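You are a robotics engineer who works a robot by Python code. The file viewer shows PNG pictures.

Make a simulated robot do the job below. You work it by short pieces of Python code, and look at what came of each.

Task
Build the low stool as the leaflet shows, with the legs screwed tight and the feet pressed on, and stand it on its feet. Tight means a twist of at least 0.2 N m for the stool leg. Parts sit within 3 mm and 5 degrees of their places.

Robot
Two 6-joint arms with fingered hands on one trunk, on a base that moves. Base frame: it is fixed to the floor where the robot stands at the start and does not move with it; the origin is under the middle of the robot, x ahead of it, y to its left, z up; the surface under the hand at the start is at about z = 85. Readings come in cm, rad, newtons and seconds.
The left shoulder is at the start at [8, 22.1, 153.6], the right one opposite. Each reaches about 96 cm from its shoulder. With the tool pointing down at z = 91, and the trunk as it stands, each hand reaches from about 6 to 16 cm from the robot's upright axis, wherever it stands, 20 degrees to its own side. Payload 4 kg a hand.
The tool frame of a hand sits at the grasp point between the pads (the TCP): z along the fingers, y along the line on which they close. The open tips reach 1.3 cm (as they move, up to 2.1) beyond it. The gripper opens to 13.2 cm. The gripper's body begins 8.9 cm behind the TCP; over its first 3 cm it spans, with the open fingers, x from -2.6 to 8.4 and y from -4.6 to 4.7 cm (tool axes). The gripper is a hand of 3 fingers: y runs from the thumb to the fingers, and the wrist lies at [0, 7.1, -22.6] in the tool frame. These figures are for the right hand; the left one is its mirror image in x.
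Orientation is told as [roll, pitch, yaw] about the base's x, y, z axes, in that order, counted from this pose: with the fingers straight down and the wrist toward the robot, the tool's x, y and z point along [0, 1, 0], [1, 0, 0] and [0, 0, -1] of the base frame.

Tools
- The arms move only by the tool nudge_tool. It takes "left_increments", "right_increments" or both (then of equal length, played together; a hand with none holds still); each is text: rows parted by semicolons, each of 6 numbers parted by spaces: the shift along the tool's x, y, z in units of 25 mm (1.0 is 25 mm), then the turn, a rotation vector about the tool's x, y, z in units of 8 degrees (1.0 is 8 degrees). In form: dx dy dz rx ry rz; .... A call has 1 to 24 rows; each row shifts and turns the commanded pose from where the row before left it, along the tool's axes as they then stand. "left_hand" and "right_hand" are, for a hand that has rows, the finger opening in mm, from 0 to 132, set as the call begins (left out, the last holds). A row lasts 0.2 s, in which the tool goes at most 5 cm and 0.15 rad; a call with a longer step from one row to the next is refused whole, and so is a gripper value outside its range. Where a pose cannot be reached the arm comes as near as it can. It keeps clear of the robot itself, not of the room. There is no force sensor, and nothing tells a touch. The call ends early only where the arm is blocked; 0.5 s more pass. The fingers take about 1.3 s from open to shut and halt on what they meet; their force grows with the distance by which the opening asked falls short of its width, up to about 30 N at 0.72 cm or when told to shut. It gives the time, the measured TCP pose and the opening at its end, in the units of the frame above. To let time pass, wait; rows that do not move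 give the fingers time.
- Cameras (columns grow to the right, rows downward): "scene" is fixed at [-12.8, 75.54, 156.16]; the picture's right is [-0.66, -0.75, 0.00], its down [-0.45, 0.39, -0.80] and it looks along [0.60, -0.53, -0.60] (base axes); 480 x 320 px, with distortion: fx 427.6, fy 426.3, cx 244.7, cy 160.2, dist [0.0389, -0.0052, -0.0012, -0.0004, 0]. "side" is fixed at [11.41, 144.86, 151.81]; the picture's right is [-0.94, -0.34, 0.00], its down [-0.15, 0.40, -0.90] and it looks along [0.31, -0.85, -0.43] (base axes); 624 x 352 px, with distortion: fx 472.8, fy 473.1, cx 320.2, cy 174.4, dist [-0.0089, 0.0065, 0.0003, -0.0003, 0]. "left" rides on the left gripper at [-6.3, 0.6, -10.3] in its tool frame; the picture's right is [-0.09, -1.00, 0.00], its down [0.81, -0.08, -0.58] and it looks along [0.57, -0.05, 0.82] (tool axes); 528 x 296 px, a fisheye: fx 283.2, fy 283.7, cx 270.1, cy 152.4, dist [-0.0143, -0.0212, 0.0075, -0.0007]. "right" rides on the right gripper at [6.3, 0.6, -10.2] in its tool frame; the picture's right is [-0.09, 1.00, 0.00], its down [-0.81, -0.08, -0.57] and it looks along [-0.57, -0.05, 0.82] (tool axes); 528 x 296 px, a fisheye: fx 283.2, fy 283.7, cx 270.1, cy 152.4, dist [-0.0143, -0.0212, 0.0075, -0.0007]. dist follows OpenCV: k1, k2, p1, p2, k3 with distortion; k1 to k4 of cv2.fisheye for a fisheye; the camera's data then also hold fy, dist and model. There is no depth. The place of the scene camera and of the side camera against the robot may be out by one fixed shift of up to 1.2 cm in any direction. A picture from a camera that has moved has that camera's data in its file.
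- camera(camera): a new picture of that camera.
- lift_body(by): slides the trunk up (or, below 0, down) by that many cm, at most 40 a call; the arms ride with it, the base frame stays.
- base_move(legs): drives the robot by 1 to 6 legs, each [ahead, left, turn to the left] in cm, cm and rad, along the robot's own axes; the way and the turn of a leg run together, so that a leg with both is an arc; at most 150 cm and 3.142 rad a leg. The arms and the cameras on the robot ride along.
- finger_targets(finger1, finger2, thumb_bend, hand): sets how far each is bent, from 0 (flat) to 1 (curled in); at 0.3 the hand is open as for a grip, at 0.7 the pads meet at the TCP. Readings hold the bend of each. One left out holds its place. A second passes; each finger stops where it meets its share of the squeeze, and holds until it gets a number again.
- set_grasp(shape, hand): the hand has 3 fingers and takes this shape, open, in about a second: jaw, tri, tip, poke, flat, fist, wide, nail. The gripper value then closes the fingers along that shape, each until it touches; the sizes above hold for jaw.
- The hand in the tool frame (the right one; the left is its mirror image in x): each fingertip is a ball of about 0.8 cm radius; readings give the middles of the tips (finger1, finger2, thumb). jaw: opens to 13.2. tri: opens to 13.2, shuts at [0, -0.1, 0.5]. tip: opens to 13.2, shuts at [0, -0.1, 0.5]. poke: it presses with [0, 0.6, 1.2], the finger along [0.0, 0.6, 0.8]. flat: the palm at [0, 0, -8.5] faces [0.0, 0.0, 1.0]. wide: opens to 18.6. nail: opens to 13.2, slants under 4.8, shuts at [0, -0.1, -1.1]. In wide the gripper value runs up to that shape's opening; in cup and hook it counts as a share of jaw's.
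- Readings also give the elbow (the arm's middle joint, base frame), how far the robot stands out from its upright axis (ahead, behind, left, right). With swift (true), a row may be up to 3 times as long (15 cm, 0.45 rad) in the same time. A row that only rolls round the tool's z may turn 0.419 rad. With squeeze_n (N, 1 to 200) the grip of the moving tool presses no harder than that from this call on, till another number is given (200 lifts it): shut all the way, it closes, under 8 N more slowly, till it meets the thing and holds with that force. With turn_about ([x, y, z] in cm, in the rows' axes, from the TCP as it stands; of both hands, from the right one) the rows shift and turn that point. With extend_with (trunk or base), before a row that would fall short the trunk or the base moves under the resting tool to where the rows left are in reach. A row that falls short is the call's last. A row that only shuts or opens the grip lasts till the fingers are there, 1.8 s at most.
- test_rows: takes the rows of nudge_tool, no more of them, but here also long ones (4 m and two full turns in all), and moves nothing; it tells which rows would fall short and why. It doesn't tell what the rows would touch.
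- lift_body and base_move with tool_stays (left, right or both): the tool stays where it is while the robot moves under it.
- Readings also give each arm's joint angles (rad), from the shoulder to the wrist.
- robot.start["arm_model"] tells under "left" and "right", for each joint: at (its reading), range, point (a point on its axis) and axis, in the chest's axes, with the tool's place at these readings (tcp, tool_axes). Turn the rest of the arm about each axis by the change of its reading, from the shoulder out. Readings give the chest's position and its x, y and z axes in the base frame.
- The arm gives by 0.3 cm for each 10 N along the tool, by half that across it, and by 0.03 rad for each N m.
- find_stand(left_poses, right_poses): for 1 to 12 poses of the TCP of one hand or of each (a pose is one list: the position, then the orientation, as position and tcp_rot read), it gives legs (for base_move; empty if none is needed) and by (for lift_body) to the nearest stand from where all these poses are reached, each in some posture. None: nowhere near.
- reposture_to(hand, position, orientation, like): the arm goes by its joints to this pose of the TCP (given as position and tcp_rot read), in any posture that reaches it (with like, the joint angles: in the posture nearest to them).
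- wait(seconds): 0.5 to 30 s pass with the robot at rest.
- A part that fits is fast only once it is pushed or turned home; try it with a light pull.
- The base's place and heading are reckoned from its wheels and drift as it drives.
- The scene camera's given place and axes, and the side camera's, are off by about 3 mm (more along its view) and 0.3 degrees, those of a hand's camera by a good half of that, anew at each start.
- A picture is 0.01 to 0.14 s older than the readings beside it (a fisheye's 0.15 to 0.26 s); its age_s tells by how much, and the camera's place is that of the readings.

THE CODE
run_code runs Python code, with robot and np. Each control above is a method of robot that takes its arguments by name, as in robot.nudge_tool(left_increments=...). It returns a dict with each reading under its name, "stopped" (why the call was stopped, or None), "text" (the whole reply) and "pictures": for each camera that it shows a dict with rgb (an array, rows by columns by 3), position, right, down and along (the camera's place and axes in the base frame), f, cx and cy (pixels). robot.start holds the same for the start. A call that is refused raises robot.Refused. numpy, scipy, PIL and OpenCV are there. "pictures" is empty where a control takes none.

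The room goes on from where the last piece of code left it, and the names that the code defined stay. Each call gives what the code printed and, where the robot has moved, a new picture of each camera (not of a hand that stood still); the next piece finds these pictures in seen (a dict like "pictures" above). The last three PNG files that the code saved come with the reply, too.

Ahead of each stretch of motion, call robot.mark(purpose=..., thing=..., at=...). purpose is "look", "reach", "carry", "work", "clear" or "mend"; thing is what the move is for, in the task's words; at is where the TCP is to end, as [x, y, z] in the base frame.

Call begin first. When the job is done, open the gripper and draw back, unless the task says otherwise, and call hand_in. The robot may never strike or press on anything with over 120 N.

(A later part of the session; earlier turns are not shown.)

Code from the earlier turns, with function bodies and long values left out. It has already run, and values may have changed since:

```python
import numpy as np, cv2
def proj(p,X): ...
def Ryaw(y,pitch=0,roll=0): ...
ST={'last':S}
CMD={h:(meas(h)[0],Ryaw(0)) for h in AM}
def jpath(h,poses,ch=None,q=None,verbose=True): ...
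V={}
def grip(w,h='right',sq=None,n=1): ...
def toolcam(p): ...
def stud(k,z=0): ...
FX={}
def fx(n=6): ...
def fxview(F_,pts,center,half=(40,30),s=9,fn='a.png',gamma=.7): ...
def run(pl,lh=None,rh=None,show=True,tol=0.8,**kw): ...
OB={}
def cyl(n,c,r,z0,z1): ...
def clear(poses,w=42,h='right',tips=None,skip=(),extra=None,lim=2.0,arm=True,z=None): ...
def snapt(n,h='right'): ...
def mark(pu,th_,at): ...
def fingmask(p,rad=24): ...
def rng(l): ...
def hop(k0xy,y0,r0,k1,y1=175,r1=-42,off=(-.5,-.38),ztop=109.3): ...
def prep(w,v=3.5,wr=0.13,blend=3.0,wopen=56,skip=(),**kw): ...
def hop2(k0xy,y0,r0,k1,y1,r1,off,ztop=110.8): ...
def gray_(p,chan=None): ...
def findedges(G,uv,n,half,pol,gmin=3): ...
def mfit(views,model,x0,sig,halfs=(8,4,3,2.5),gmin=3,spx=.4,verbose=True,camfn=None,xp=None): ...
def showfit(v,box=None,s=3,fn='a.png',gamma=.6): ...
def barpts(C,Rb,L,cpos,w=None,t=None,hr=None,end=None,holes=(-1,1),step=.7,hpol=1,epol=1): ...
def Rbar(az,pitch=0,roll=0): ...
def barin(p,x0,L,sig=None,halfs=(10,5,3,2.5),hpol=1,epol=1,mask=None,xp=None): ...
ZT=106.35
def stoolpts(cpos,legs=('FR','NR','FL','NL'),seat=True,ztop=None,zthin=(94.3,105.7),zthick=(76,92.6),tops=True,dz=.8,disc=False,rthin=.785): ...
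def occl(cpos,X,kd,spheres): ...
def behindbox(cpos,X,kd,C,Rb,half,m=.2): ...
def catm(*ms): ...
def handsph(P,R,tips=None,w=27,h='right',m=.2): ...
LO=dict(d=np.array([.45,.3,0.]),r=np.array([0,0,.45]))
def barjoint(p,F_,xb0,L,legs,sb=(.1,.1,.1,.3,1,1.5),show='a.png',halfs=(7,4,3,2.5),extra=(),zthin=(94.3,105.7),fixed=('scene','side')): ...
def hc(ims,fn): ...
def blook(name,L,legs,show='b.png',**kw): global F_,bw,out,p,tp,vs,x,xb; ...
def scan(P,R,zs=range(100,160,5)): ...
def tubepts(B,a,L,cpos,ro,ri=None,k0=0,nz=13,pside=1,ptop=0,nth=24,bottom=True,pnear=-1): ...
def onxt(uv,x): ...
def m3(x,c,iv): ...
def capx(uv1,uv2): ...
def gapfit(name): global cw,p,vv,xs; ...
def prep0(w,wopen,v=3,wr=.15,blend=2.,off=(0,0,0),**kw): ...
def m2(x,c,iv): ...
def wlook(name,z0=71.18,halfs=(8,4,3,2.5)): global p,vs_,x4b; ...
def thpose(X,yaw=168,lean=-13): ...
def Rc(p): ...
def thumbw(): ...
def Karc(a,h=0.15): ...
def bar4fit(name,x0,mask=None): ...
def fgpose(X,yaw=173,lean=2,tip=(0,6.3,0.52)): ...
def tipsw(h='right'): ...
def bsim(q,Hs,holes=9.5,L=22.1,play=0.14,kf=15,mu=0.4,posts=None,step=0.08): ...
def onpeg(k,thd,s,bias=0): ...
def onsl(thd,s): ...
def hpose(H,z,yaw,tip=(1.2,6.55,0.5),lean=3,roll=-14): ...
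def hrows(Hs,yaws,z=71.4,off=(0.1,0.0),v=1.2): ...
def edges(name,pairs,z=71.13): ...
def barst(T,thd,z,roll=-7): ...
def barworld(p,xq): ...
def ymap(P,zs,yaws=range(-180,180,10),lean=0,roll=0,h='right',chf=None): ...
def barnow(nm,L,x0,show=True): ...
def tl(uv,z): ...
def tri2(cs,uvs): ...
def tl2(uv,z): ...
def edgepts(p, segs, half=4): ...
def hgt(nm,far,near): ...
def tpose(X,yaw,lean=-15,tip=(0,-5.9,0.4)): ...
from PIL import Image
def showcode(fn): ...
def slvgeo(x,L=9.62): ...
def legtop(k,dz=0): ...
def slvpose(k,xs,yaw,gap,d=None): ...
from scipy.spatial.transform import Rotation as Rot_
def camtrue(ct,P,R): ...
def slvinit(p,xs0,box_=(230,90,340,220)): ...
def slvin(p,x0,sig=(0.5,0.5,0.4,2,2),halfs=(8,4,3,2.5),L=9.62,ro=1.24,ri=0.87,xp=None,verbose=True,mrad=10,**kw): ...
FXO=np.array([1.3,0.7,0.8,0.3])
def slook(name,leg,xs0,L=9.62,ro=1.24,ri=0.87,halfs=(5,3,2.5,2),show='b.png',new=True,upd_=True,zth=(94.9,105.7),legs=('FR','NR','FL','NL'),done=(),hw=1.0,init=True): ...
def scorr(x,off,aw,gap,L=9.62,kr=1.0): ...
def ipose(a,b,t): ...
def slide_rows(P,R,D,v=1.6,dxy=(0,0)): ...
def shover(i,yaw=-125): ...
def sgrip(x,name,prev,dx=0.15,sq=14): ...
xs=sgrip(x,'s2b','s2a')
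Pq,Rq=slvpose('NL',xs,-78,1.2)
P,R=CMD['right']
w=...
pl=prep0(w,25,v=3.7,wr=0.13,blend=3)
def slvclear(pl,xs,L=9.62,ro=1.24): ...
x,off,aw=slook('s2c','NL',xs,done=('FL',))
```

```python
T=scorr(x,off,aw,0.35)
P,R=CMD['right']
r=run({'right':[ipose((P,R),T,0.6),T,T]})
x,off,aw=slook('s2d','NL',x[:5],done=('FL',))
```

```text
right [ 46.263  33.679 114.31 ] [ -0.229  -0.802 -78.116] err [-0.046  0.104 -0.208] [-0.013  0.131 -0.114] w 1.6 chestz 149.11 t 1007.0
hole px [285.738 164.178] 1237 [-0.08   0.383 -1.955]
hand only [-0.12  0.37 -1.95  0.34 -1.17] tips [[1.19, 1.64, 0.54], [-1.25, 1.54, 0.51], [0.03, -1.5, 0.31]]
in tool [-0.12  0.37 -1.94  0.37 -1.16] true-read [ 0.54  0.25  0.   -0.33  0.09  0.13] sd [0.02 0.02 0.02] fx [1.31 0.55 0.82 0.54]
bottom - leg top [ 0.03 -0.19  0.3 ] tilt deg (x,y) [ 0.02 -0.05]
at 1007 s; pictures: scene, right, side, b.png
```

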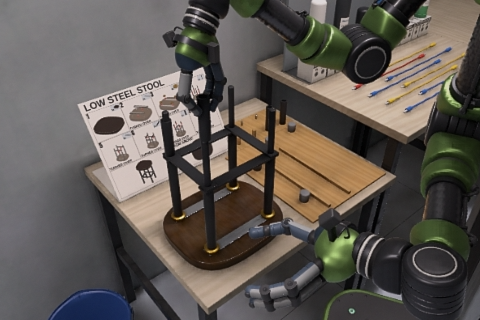

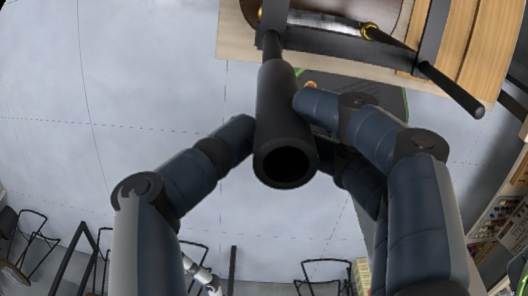

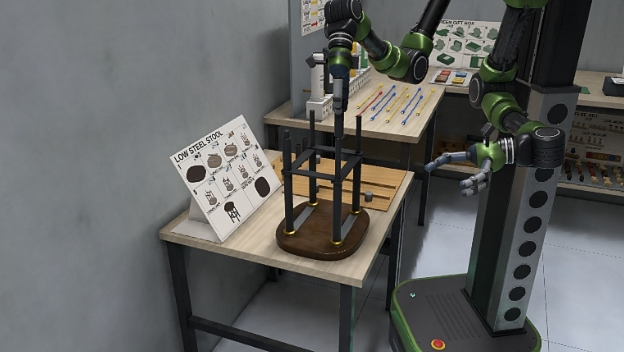

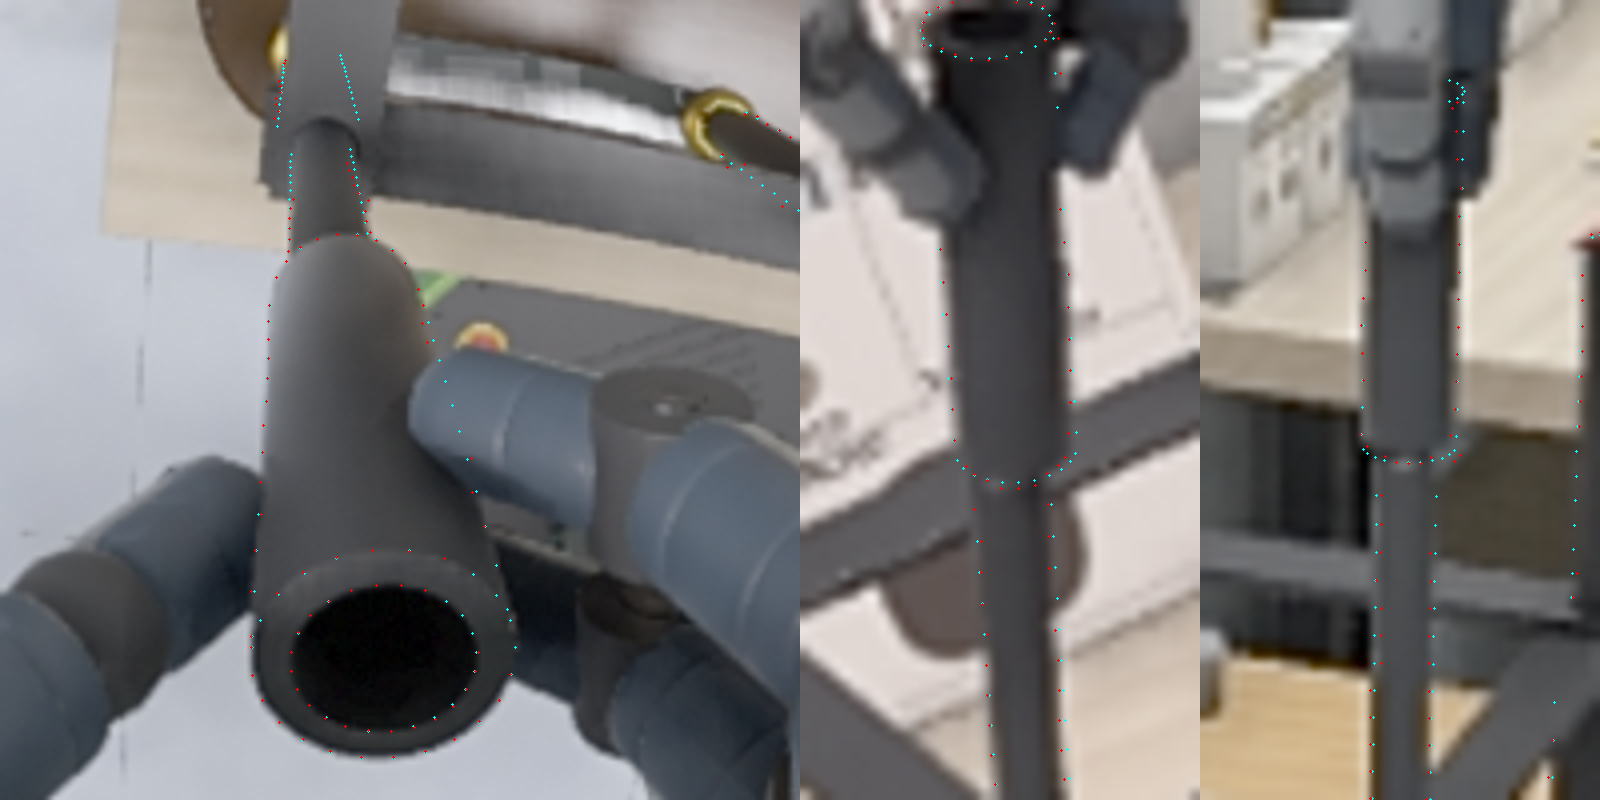

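```python
T=scorr(x,off*np.array([0.8,0.8,1]),aw,0.3)
pl=[(T[0]+np.array([0,0,dz]),T[1]) for dz in (0,-0.2,-0.45,-0.8,-1.2,-1.7,-1.7)]
r=run({'right':pl})
x,off,aw=slook('s2e','NL',x[:5],zth=(94.9,104.0),done=('FL',))
```

```text
right [ 46.262  33.759 112.77 ] [ -0.229  -0.917 -78.001] err [-0.022  0.026 -0.052] [-0.075  0.126  0.001] w 1.64 chestz 149.11 t 1008.7
hole px [284.24  163.891] 1255 [-0.069  0.328 -1.944]
hand only [-0.09  0.33 -1.96 -0.15 -0.6 ] tips [[1.19, 1.64, 0.54], [-1.2, 1.46, 0.49], [0.03, -1.5, 0.31]]
in tool [-0.09  0.33 -1.96 -0.12 -0.59] true-read [ 0.53  0.38  0.04 -0.21  0.1   0.13] sd [0.03 0.02 0.04] fx [1.3  0.66 0.8  0.44]
bottom - leg top [-0.01 -0.04 -1.19] tilt deg (x,y) [0.37 0.61]
at 1009 s; pictures: scene, right, side, b.png
```

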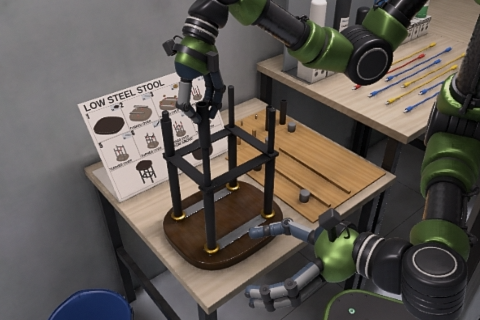

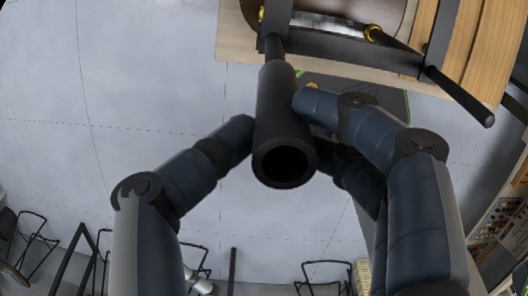

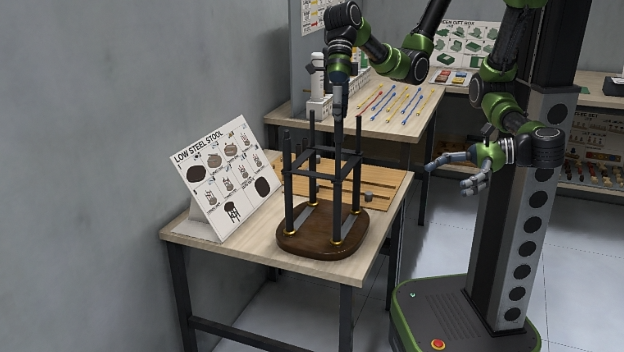

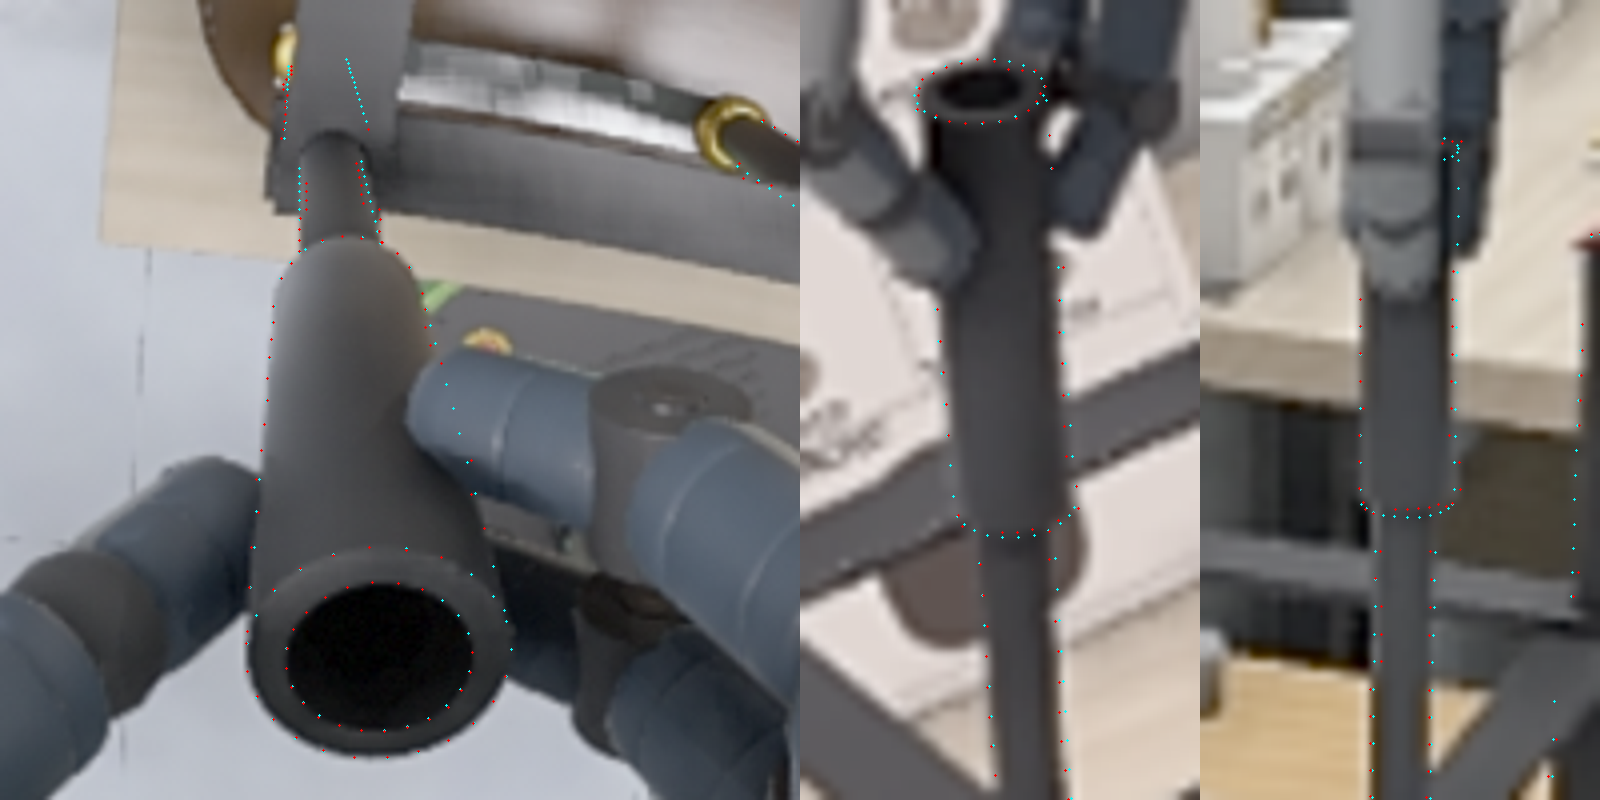

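```python
P,R=CMD['right']
D=(ZT+off[2])-94.4-0.1
r=run({'right':slide_rows(P,R,D)})
mark('clear','sleeve',[49,31,109])
P,R=CMD['right']
r=run({'right':[(P,R)]*2},rh=44,show=False)
cyl('SNL',stud('NL',0)[:2],1.24,94.4,104.1)
F_=fx(); fxview(F_,np.array([legtop('NL')]),legtop('NL',-4),half=(30,45),s=9,fn='a.png')
w=[(P+np.array([1.5,0.3,5.5]),R),(np.array([53,28,110]),Ryaw(-85)),(np.array([66,8,109.5]),Ryaw(-103)),(np.array([75,-9,98]),Ryaw(-118)),(np.array([79.3,-16.8,87.5]),Ryaw(-125)),shover(2)]
pl=prep0(w,44,v=4.2,wr=0.13,blend=3.5)
```

```text
right [ 46.242  33.709 102.1  ] [ -0.229  -0.917 -78.001] err [-0.042 -0.024 -0.063] [-0.075  0.126  0.001] w 1.57 chestz 149.11 t 1010.8
rows 22
clear: [('TNL', (0.95, 6, (0.0, -3.1, 0.4))), ('SNL', (0.95, 3, (0.0, -3.1, 0.4))), ('sl3', (1.58, 65, (-1.2, 3.1, 0.5)))]
right n 22 min margin 0.33 maxstep 0.13 bad [] qend [ 0.567  0.385  0.     0.977  0.675 -1.059  1.881]
 arm: []
at 1012 s; pictures: scene, right, side, a.png
```

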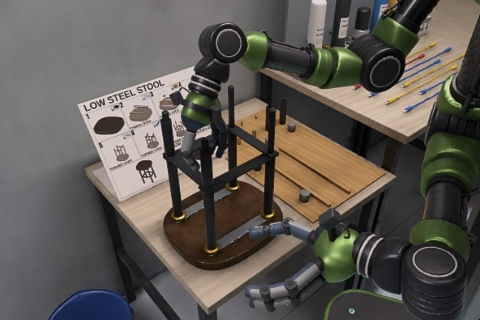

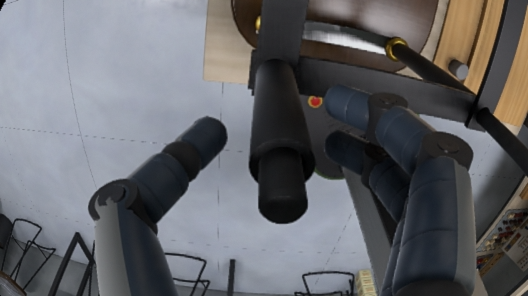

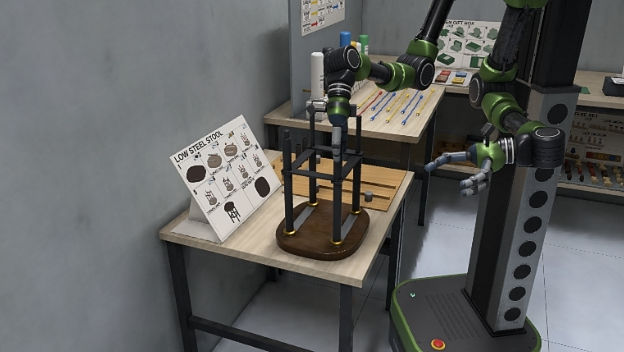

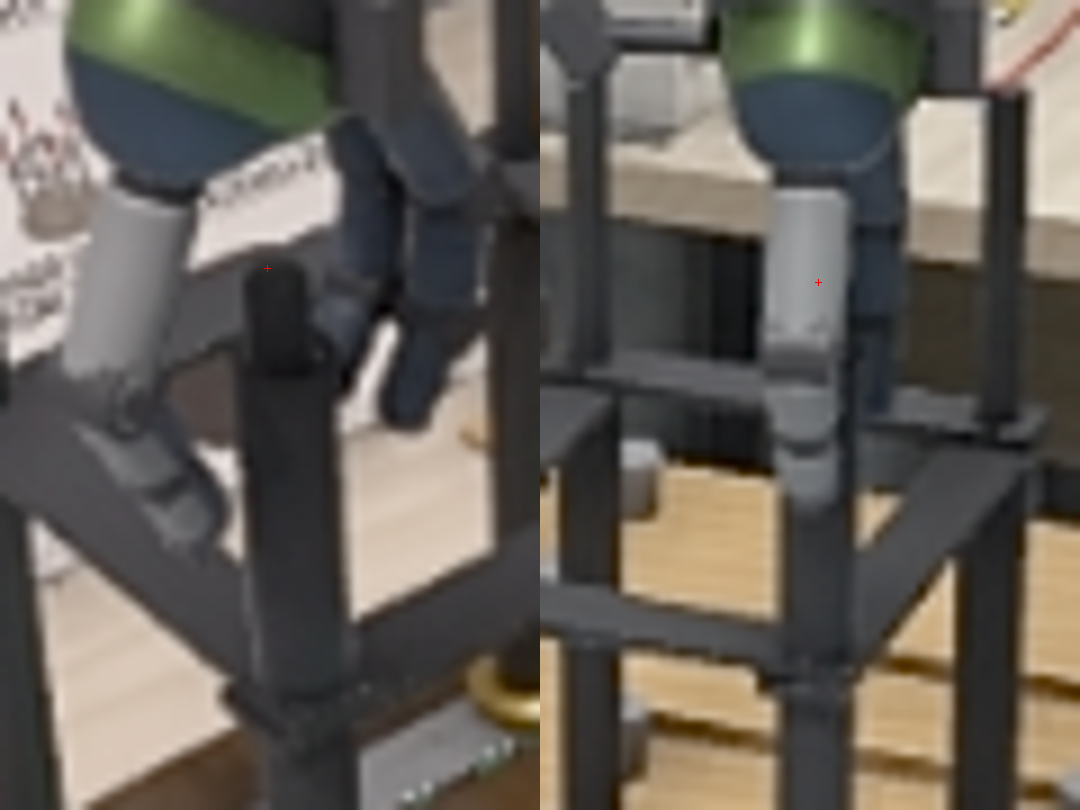

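```python
mark('reach','sleeve',[79.7,-17.9,78.5])
P,R=CMD['right']
w[0]=(P+np.array([1.5,0.3,6.8]),R); w[1]=(np.array([53,28,110.5]),Ryaw(-85)); w[2]=(np.array([66,8,110]),Ryaw(-103))
pl=prep0(w,44,v=4.2,wr=0.13,blend=3.0)
r=run({'right':pl+[pl[-1]]},rh=44)
p=snapt('s3a')
x,v=slvin(p,[0,-0.1,2.4,0,0],halfs=(12,6,3,2.5))
P,R=p['tcp']; Tp,B,a=slvgeo(x); print('top',P+R@Tp,'bot',P+R@B)
showfit(v,(200,20,340,160),5,'a.png')
```

```text
rows 22
clear: [('SNL', (1.0, 3, (0.0, -3.1, 0.4))), ('TNL', (1.2, 6, (0.0, -3.1, 0.4))), ('sl3', (1.58, 65, (-1.2, 3.1, 0.5)))]
right n 22 min margin 0.32 maxstep 0.14 bad [] qend [ 0.567  0.385  0.     0.977  0.675 -1.059  1.881]
 arm: []
right [ 79.567 -17.814  82.56 ] [   0.057   -0.573 -125.099] err [-0.319 -0.177 -0.04 ] [-0.502  0.282 -0.098] w 4.47 chestz 148.95 t 1017.7
x [-0.103 -0.247  2.429  0.109 -0.365] 
 sd [0.019 0.005 0.035 0.112 0.071] 
 [{0: (26, -0.01, 0.11), 1: (24, -0.01, 0.19), 2: (24, 0.04, 0.1), 3: (9, -0.0, 0.11)}]
top [ 79.613 -17.575  80.129] bot [ 79.616 -17.619  70.509]
at 1018 s; pictures: scene, right, side, a.png
```

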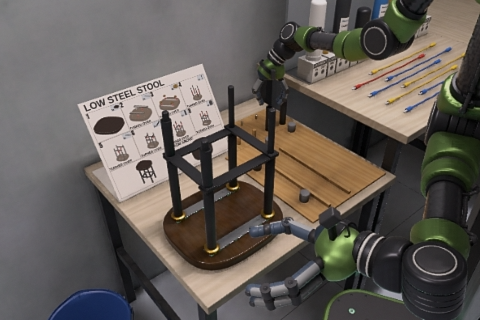

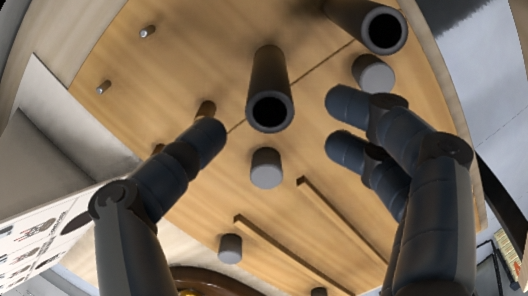

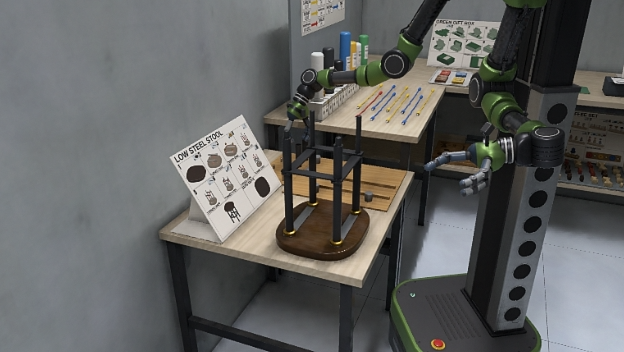

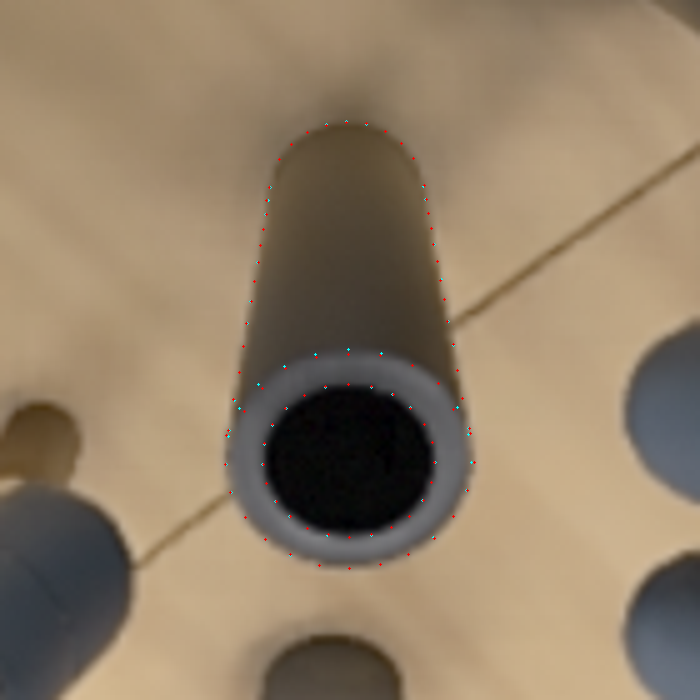

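```python
xs=sgrip(x,'s3b','s3a',dx=0.08)
del OB['sl3']
LO['d']=np.array([0.55,0.27,0.05])
Pq,Rq=slvpose('NR',xs,-90,1.1)
P,R=CMD['right']
w=[(P+np.array([0,0,7.0]),R),(np.array([71,-9,102]),Ryaw(-120)),(np.array([57,4,114.5]),Ryaw(-102)),(Pq+np.array([2.2,-2.2,0.9]),Rq),(Pq+np.array([0,0,0.2]),Rq)]
pl=prep0(w,25,v=3.5,wr=0.13,blend=3); slvclear(pl,xs)
```

```text
clear: [('sl3', (0.38, 1, (-1.2, 3.1, 0.5))), ('sl4', (1.24, 4, (1.2, 4.4, -2.0)))]
right [ 79.916 -17.413  78.45 ] [   0.057   -0.573 -125.099] err [-0.208 -0.155  0.079] [-0.502  0.282 -0.098] w 4.47 chestz 148.95 t 1019.0
x [ 0.08   0.372 -1.645  0.122 -0.393] 
 sd [0.013 0.003 0.018 0.097 0.056] 
 [{0: (26, 0.02, 0.07), 1: (24, -0.07, 0.16), 2: (24, -0.02, 0.07), 3: (8, -0.04, 0.11)}]
right [ 79.896 -17.403  78.41 ] [   0.057   -0.573 -125.099] err [-0.228 -0.145  0.039] [-0.502  0.282 -0.098] w 1.83 chestz 148.95 t 1020.8
tips [[1.22, 2.01, 0.49], [-1.22, 1.59, 0.36], [-0.02, -1.43, 0.36]] bend [0.63, 0.65, 0.66]
[ 79.896 -17.403  78.41 ] [[1.22, 2.01, 0.49], [-1.22, 1.59, 0.36], [-0.02, -1.43, 0.36]] 1.83
hole px [282.865 154.555] 1183 [ 0.258  0.304 -1.8  ]
x [ 0.147  0.307 -1.725 -0.212  0.225] 
 sd [0.015 0.004 0.022 0.089 0.063] 
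 [{0: (21, 0.01, 0.18), 1: (19, -0.06, 0.17), 2: (20, -0.07, 0.13), 3: (9, -0.03, 0.07)}]
rows 21
clear: [('sl4', (1.71, 0, (1.2, 3.9, -2.2)))]
right n 21 min margin 0.10 maxstep 0.17 bad [] qend [-0.438  0.205  0.     2.287  0.4   -1.865  2.764]
 arm: []
held part clearance 1.22 (19, 'NR', np.float64(-2.2), np.float64(1.2))
at 1021 s; pictures: scene, right, side, a.png
```

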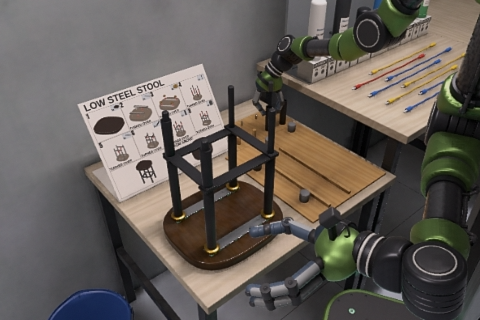

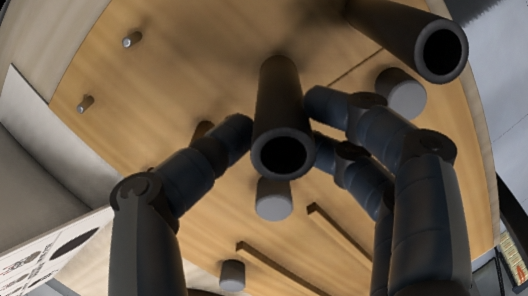

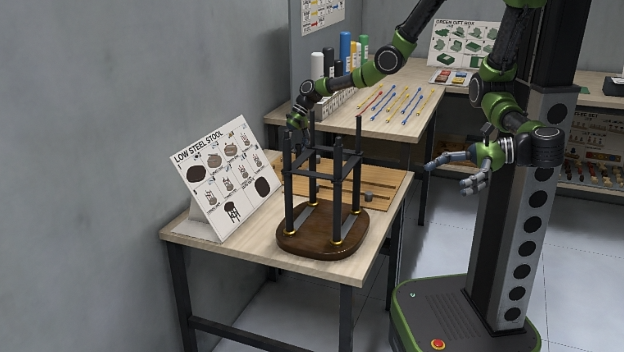

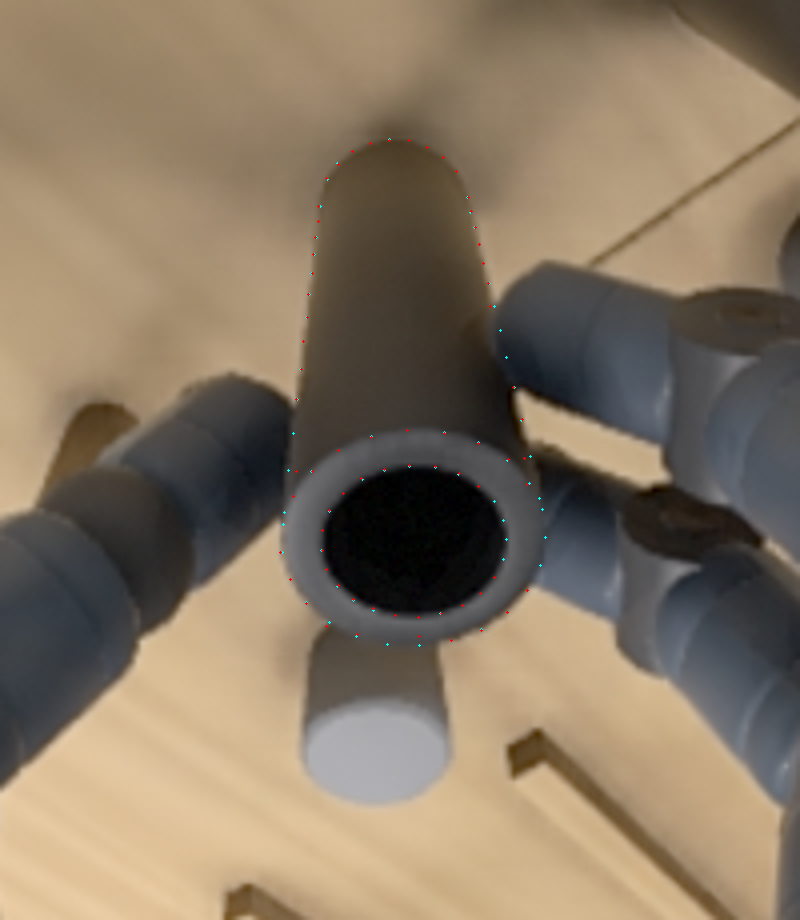

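```python
mark('carry','sleeve',list(np.round(Pq-np.array([0,0,13]),1)))
r=run({'right':pl+[pl[-1]]},rh=0,squeeze_n=15)
x,off,aw=slook('s3c','NR',xs,done=('FL','NL'))
```

```text
right [ 45.902  14.798 115.61 ] [ -0.057   0.057 -90.32 ] err [-0.075 -0.022  0.114] [-0.167  0.27  -0.32 ] w 1.61 chestz 149.07 t 1026.4
hole px [288.422 152.635] 1333 [ 0.273  0.515 -1.725]
hand only [ 0.29  0.52 -1.83 -0.2  -2.  ] tips [[1.2, 1.81, 0.51], [-1.15, 1.39, 0.43], [0.06, -1.25, 0.25]]
in tool [ 0.28  0.52 -1.82 -0.15 -2.01] true-read [ 0.57  0.21 -0.06  0.77 -0.03  0.43] sd [0.03 0.04 0.04] fx [ 1.3   1.08  0.94 -0.08]
bottom - leg top [0.06 0.16 1.41] tilt deg (x,y) [ 0.19 -2.83]
at 1026 s; pictures: scene, right, side, b.png
```

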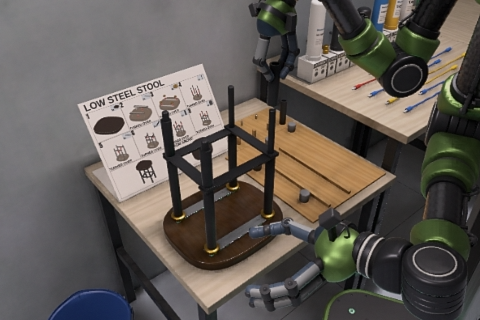

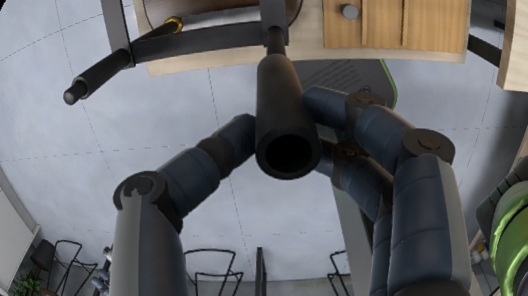

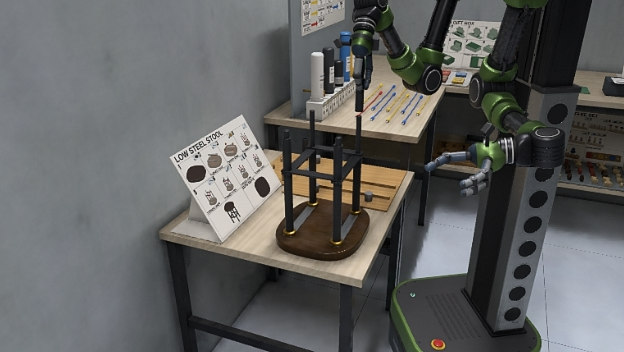

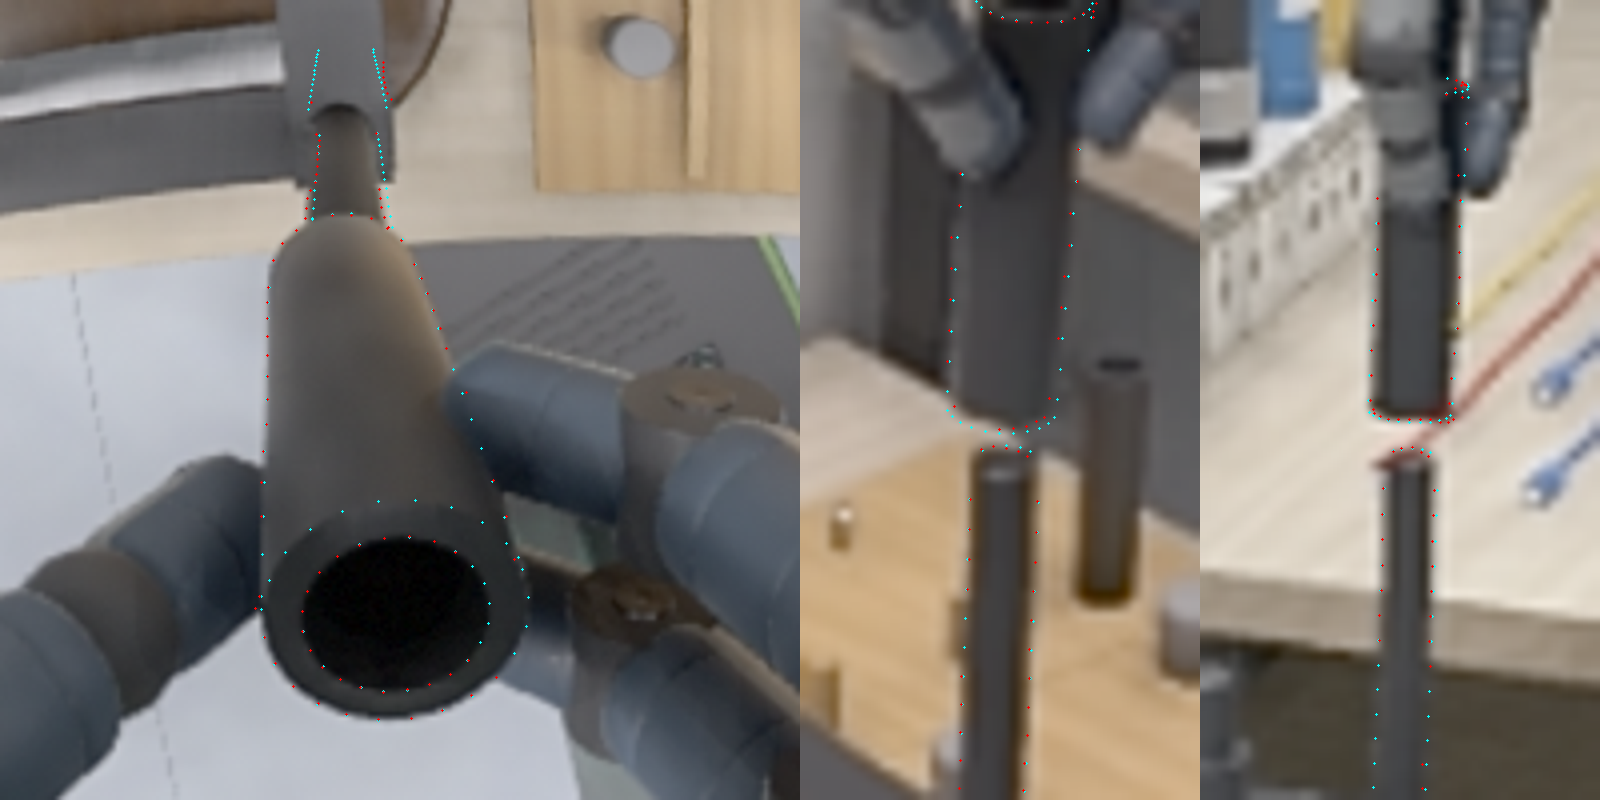

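```python
T=scorr(x,off,aw,0.35,kr=0.8)
P,R=CMD['right']
pl=[ipose((P,R),T,0.6),T,T]
jpath('right',pl)
r=run({'right':pl})
x,off,aw=slook('s3d','NR',x[:5],done=('FL','NL'))
```

```text
right n 3 min margin 0.14 maxstep 0.04 bad [] qend [-0.456  0.199  0.     2.256  0.368 -1.863  2.755]
right [ 45.722  14.887 114.51 ] [  0.172  -2.12  -90.263] err [-0.178 -0.077  0.088] [-0.079  0.191 -0.268] w 1.61 chestz 149.07 t 1027.1
hole px [288.448 152.818] 1345 [ 0.334  0.514 -1.824]
hand only [ 0.28  0.52 -1.82 -0.1  -2.03] tips [[1.2, 1.81, 0.51], [-1.15, 1.39, 0.43], [0.06, -1.25, 0.25]]
in tool [ 0.28  0.52 -1.82 -0.05 -2.03] true-read [ 0.58  0.6  -0.03 -1.19 -0.23  0.47] sd [0.03 0.03 0.05] fx [ 1.32  0.59  0.95 -0.64]
bottom - leg top [-0.04  0.08  0.36] tilt deg (x,y) [-0.35  1.28]
at 1027 s; pictures: scene, right, side, b.png
```

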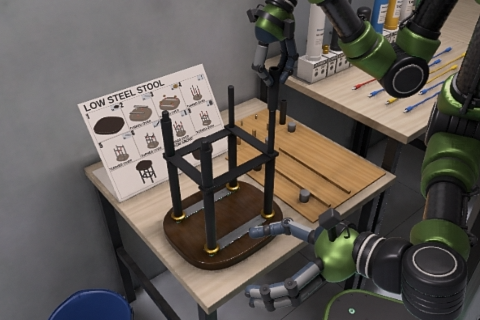

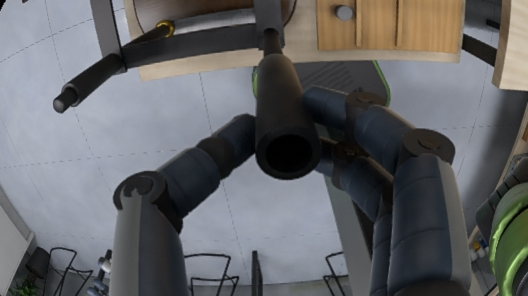

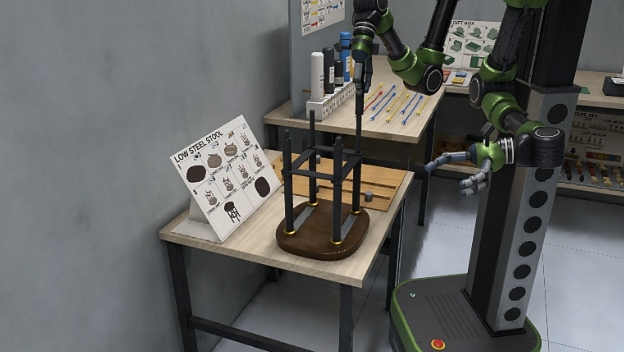

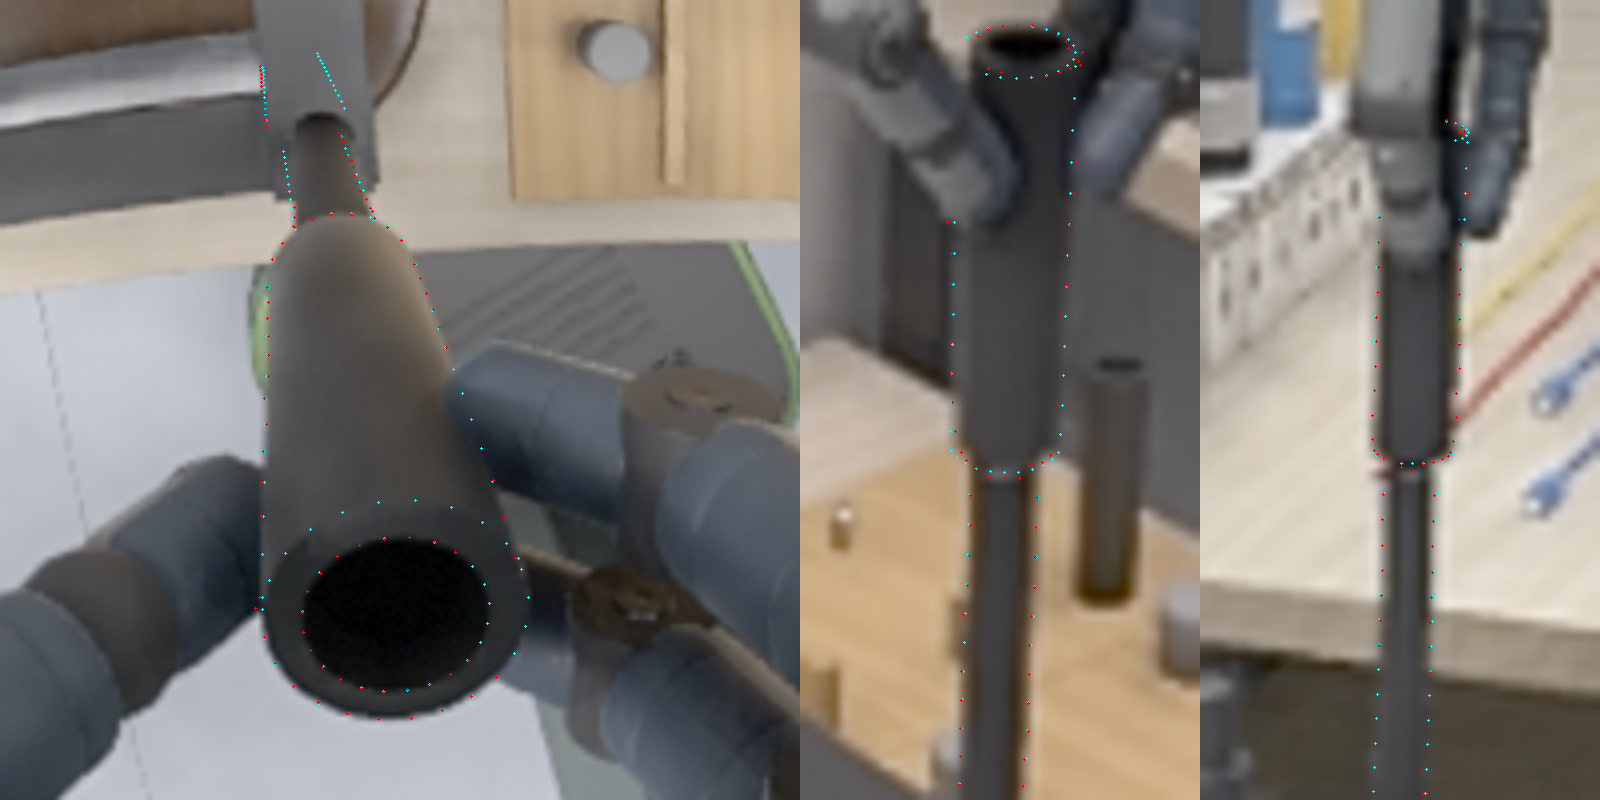

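```python
_stoolpts0=stoolpts
def slook(name,leg,xs0,L=9.62,ro=1.24,ri=0.87,halfs=(5,3,2.5,2),show='b.png',new=True,upd_=True,zth=(94.9,105.7),legs=('FR','NR','FL','NL'),done=(),hw=1.0,init=True):
    p=snapt(name) if new else V[name]
    F_=fx()
    if init: xs0=slvinit(p,xs0)
    xs_,v0=slvin(p,xs0,sig=(0.3,0.3,0.3,3,3),L=L,ro=ro,ri=ri,verbose=False,halfs=(7,4,3,2.5),pside=0)
    ct=toolcam(p); P,R=p['tcp']
    hsp=handsph(P+LO['d'],R,p['tips'])
    def pose(x):
        return P+x[5:8], Rot_.from_rotvec(np.radians(x[8:11])).as_matrix()@R
    def camfn(x,c,iv):
        if iv==0:
            return camtrue(ct,*pose(x))
        c=dict(c); j=11+2*(iv-1); c['cx']=c['cx']+x[j]; c['cy']=c['cy']+x[j+1]; return c
    def model(x,c,iv):
        Pt,Rt=pose(x); Tp,B,a=slvgeo(x[:5],L)
        Bw=Pt+Rt@B; aw=Rt@a; cp=np.array(c['position'])
        m1=tubepts(Bw,aw,L,cp,ro,ri if iv==0 else None,k0=0,pside=0)
        m2=stoolpts(cp,legs=tuple(k for k in legs if k not in done),seat=False,zthin=zth)
        X,Tn,Ou,pol,kd=m2
        kd=np.array(kd).copy(); X=np.array(X)
        if iv==0: kd[X[:,2]<94]=-1
        v=X-cp; Ln=np.linalg.norm(v,axis=1); v=v/Ln[:,None]
        for s_ in np.arange(0.7,L,0.6):
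            s=Bw+aw*s_; t=v@(s-cp); dd=np.linalg.norm(s-cp-v*t[:,None],axis=1)
            kd[(dd<ro+0.1)&(t<Ln)]=-1
        if iv==0: kd=occl(cp,np.array(X),kd,hsp)
        m=catm(m1,(X,Tn,Ou,pol,kd))
        if iv>0: m=(*m[:4],occl(cp,m[0],m[4],hsp))
        return m
    views=[dict(p=p,c=camtrue(ct,P+LO['d'],R),mask=fingmask(p,10),w=hw)]+[dict(p=F_[k],c=FX[k],hs=0.5,w=0.7) for k in ('scene','side')]
    x0=np.r_[xs_,LO['d'],0,0,0.3,FXO]
    sig=np.r_[0.1,0.1,0.12,0.6,0.6,0.3,0.3,0.25,0.12,0.12,0.2,0.5,0.5,0.5,0.5]
    x,sd=mfit(views,model,x0,sig,halfs=halfs,camfn=camfn,verbose=False,gmin=2)[:2]
    Pt,Rt=pose(x); Tp,B,a=slvgeo(x[:5],L); Bw=Pt+Rt@B; aw=Rt@a
    off=Bw-legtop(leg)
    print('hand only',np.round(xs_,2),'tips',p['tips'])
    print('in tool',np.round(x[:5],2),'true-read',np.round(x[5:11],2),'sd',np.round(sd[5:8],2),'fx',np.round(x[11:],2))
    print('bottom - leg top',np.round(off,2),'tilt deg (x,y)',np.round(np.degrees(aw[:2]),2))
    if upd_: LO['d']=0.3*LO['d']+0.7*x[5:8]
    if show:
        ims=[]
        for iv,v in enumerate(views):
            u=proj(v['cfit'],np.array([legtop(leg,0)]))[0]
            if iv==0: b=(190,0,390,200); s=4
            else: b=(int(u[0])-20,max(0,int(u[1])-45),int(u[0])+20,max(0,int(u[1])-45)+80); s=10
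            showfit(v,b,s,'t%d.png'%iv); ims.append(np.array(Image.open('t%d.png'%iv).convert('RGB')))
        H=max(i.shape[0] for i in ims)
        import os
        for iv in range(3): os.remove('t%d.png'%iv)
        Image.fromarray(np.hstack([np.pad(i,((0,H-i.shape[0]),(0,0),(0,0))) for i in ims])).save(show)
    return x,off,aw
LO['d']=np.array([0.57,0.3,0.0])
x,off,aw=slook('s3d','NR',x[:5],done=('FL','NL'),new=False)
```

```text
hole px [288.448 152.818] 1345 [ 0.328  0.514 -1.815]
hand only [ 0.28  0.52 -1.82 -0.1  -2.03] tips [[1.2, 1.81, 0.51], [-1.15, 1.39, 0.43], [0.06, -1.25, 0.25]]
in tool [ 0.27  0.52 -1.81 -0.07 -2.04] true-read [ 0.66  0.37 -0.09 -0.02 -0.09  0.3 ] sd [0.03 0.03 0.05] fx [ 1.31  0.61  0.96 -0.76]
bottom - leg top [0.01 0.02 0.28] tilt deg (x,y) [-0.19  0.1 ]
at 1027 s; pictures: b.png
```

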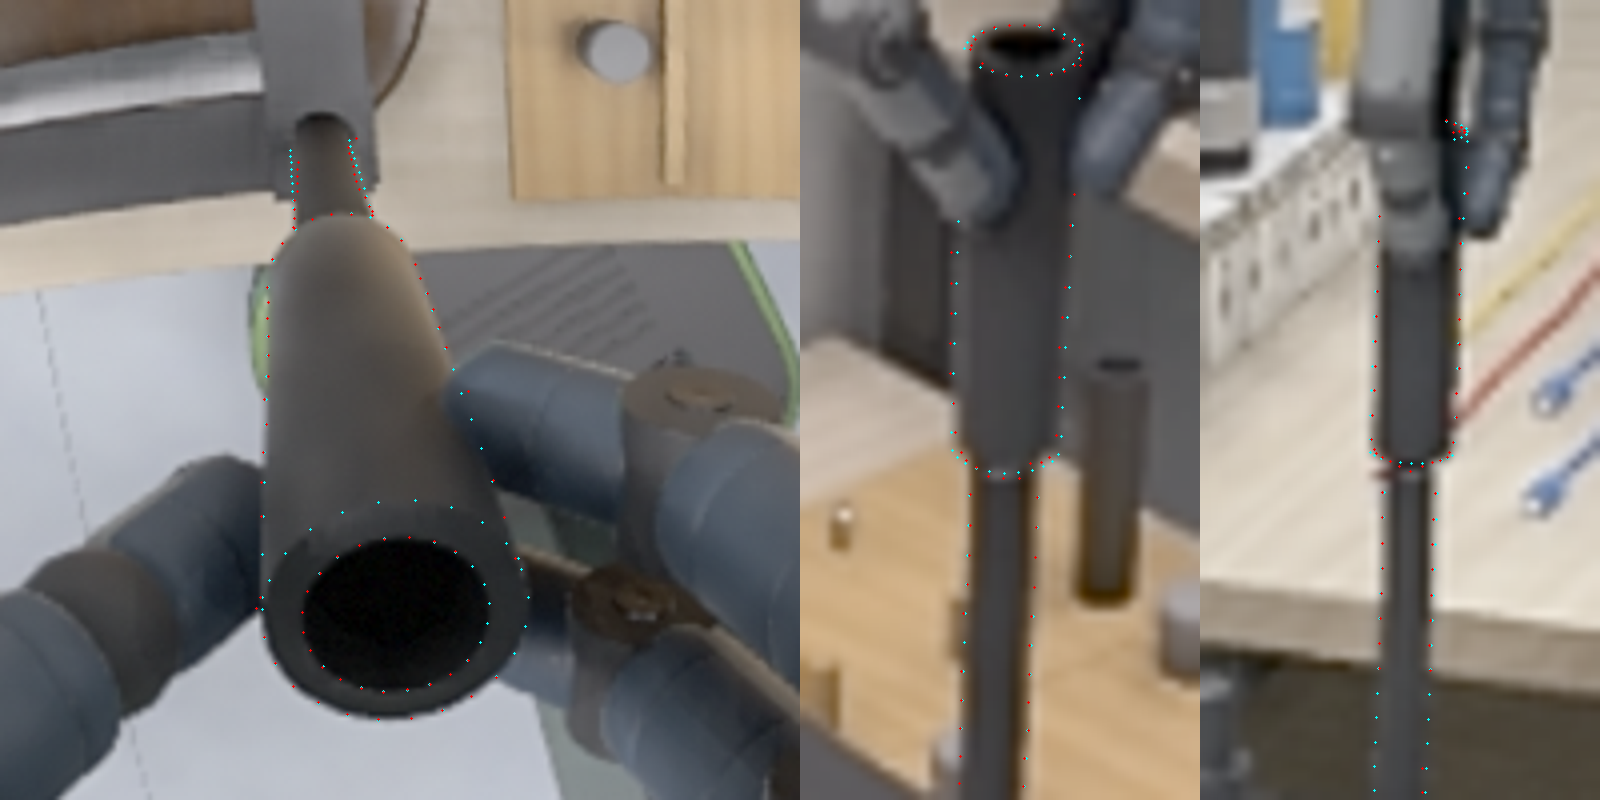

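```python
T=scorr(x,off,aw,0.28,kr=0)
pl=[(T[0]+np.array([0,0,dz]),T[1]) for dz in (-0.2,-0.45,-0.8,-1.2,-1.7,-1.7)]
r=run({'right':pl})
z0=x[2]
x,off,aw=slook('s3e','NR',x[:5],zth=(94.9,104.0),done=('FL','NL'))
ok=off[2]<-1.0 and abs(x[2]-z0)<0.2 and np.linalg.norm(off[:2])<0.25
print('on',ok)
if ok:
    P,R=CMD['right']
    D=(ZT+off[2])-94.4-0.1
    r=run({'right':slide_rows(P,R,D)})
    mark('clear','sleeve',[50,11,106])
    P,R=CMD['right']
    r=run({'right':[(P,R)]*2},rh=44,show=False)
    cyl('SNR',stud('NR',0)[:2],1.24,94.4,104.1)
    F_=fx(); fxview(F_,np.array([legtop('NR')]),legtop('NR',-4),half=(30,45),s=9,fn='a.png')
    w=[(P+np.array([2.2,0.0,5.5]),R),(np.array([53,7,107.5]),Ryaw(-97)),(np.array([68,-12,100]),Ryaw(-120)),(np.array([78.5,-23.5,89]),Ryaw(-130)),shover(3,-130)]
    pl=prep0(w,44,v=4.2,wr=0.13,blend=3.0)
```

```text
right [ 45.882  14.928 112.77 ] [  0.172  -2.12  -90.263] err [-0.004 -0.017  0.043] [-0.079  0.191 -0.268] w 1.61 chestz 149.07 t 1028.6
hole px [288.7   152.807] 1339 [ 0.324  0.524 -1.809]
hand only [ 0.29  0.53 -1.83 -0.06 -2.36] tips [[1.2, 1.81, 0.51], [-1.15, 1.39, 0.43], [0.06, -1.25, 0.25]]
in tool [ 0.28  0.53 -1.83 -0.01 -2.33] true-read [ 0.41  0.33 -0.08  0.1  -0.04  0.3 ] sd [0.03 0.03 0.05] fx [ 1.32  0.58  0.93 -0.51]
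bottom - leg top [-0.06  0.07 -1.43] tilt deg (x,y) [-0.21 -0.3 ]
on True
right [ 45.712  14.847 102.4  ] [  0.172  -2.12  -90.263] err [-0.174 -0.098  0.092] [-0.079  0.191 -0.268] w 1.68 chestz 149.07 t 1030.9
rows 18
clear: [('ntable', (0.4, 53, (1.2, 4.6, -2.6))), ('SNR', (0.87, 0, (1.2, 3.1, 0.5))), ('tube', (0.99, 53, (0.0, 7.1, -22.6))), ('TNR', (1.14, 6, (0.0, -3.1, 0.4))), ('sl4', (1.58, 53, (-1.2, 3.1, 0.5)))]
right n 18 min margin 0.32 maxstep 0.17 bad [] qend [ 0.699  0.393  0.     0.966  0.685 -1.084  1.84 ]
 arm: [('tube', (0.2, 17)), ('gear', (5.3, 17))]
at 1032 s; pictures: scene, right, side, b.png, a.png
```

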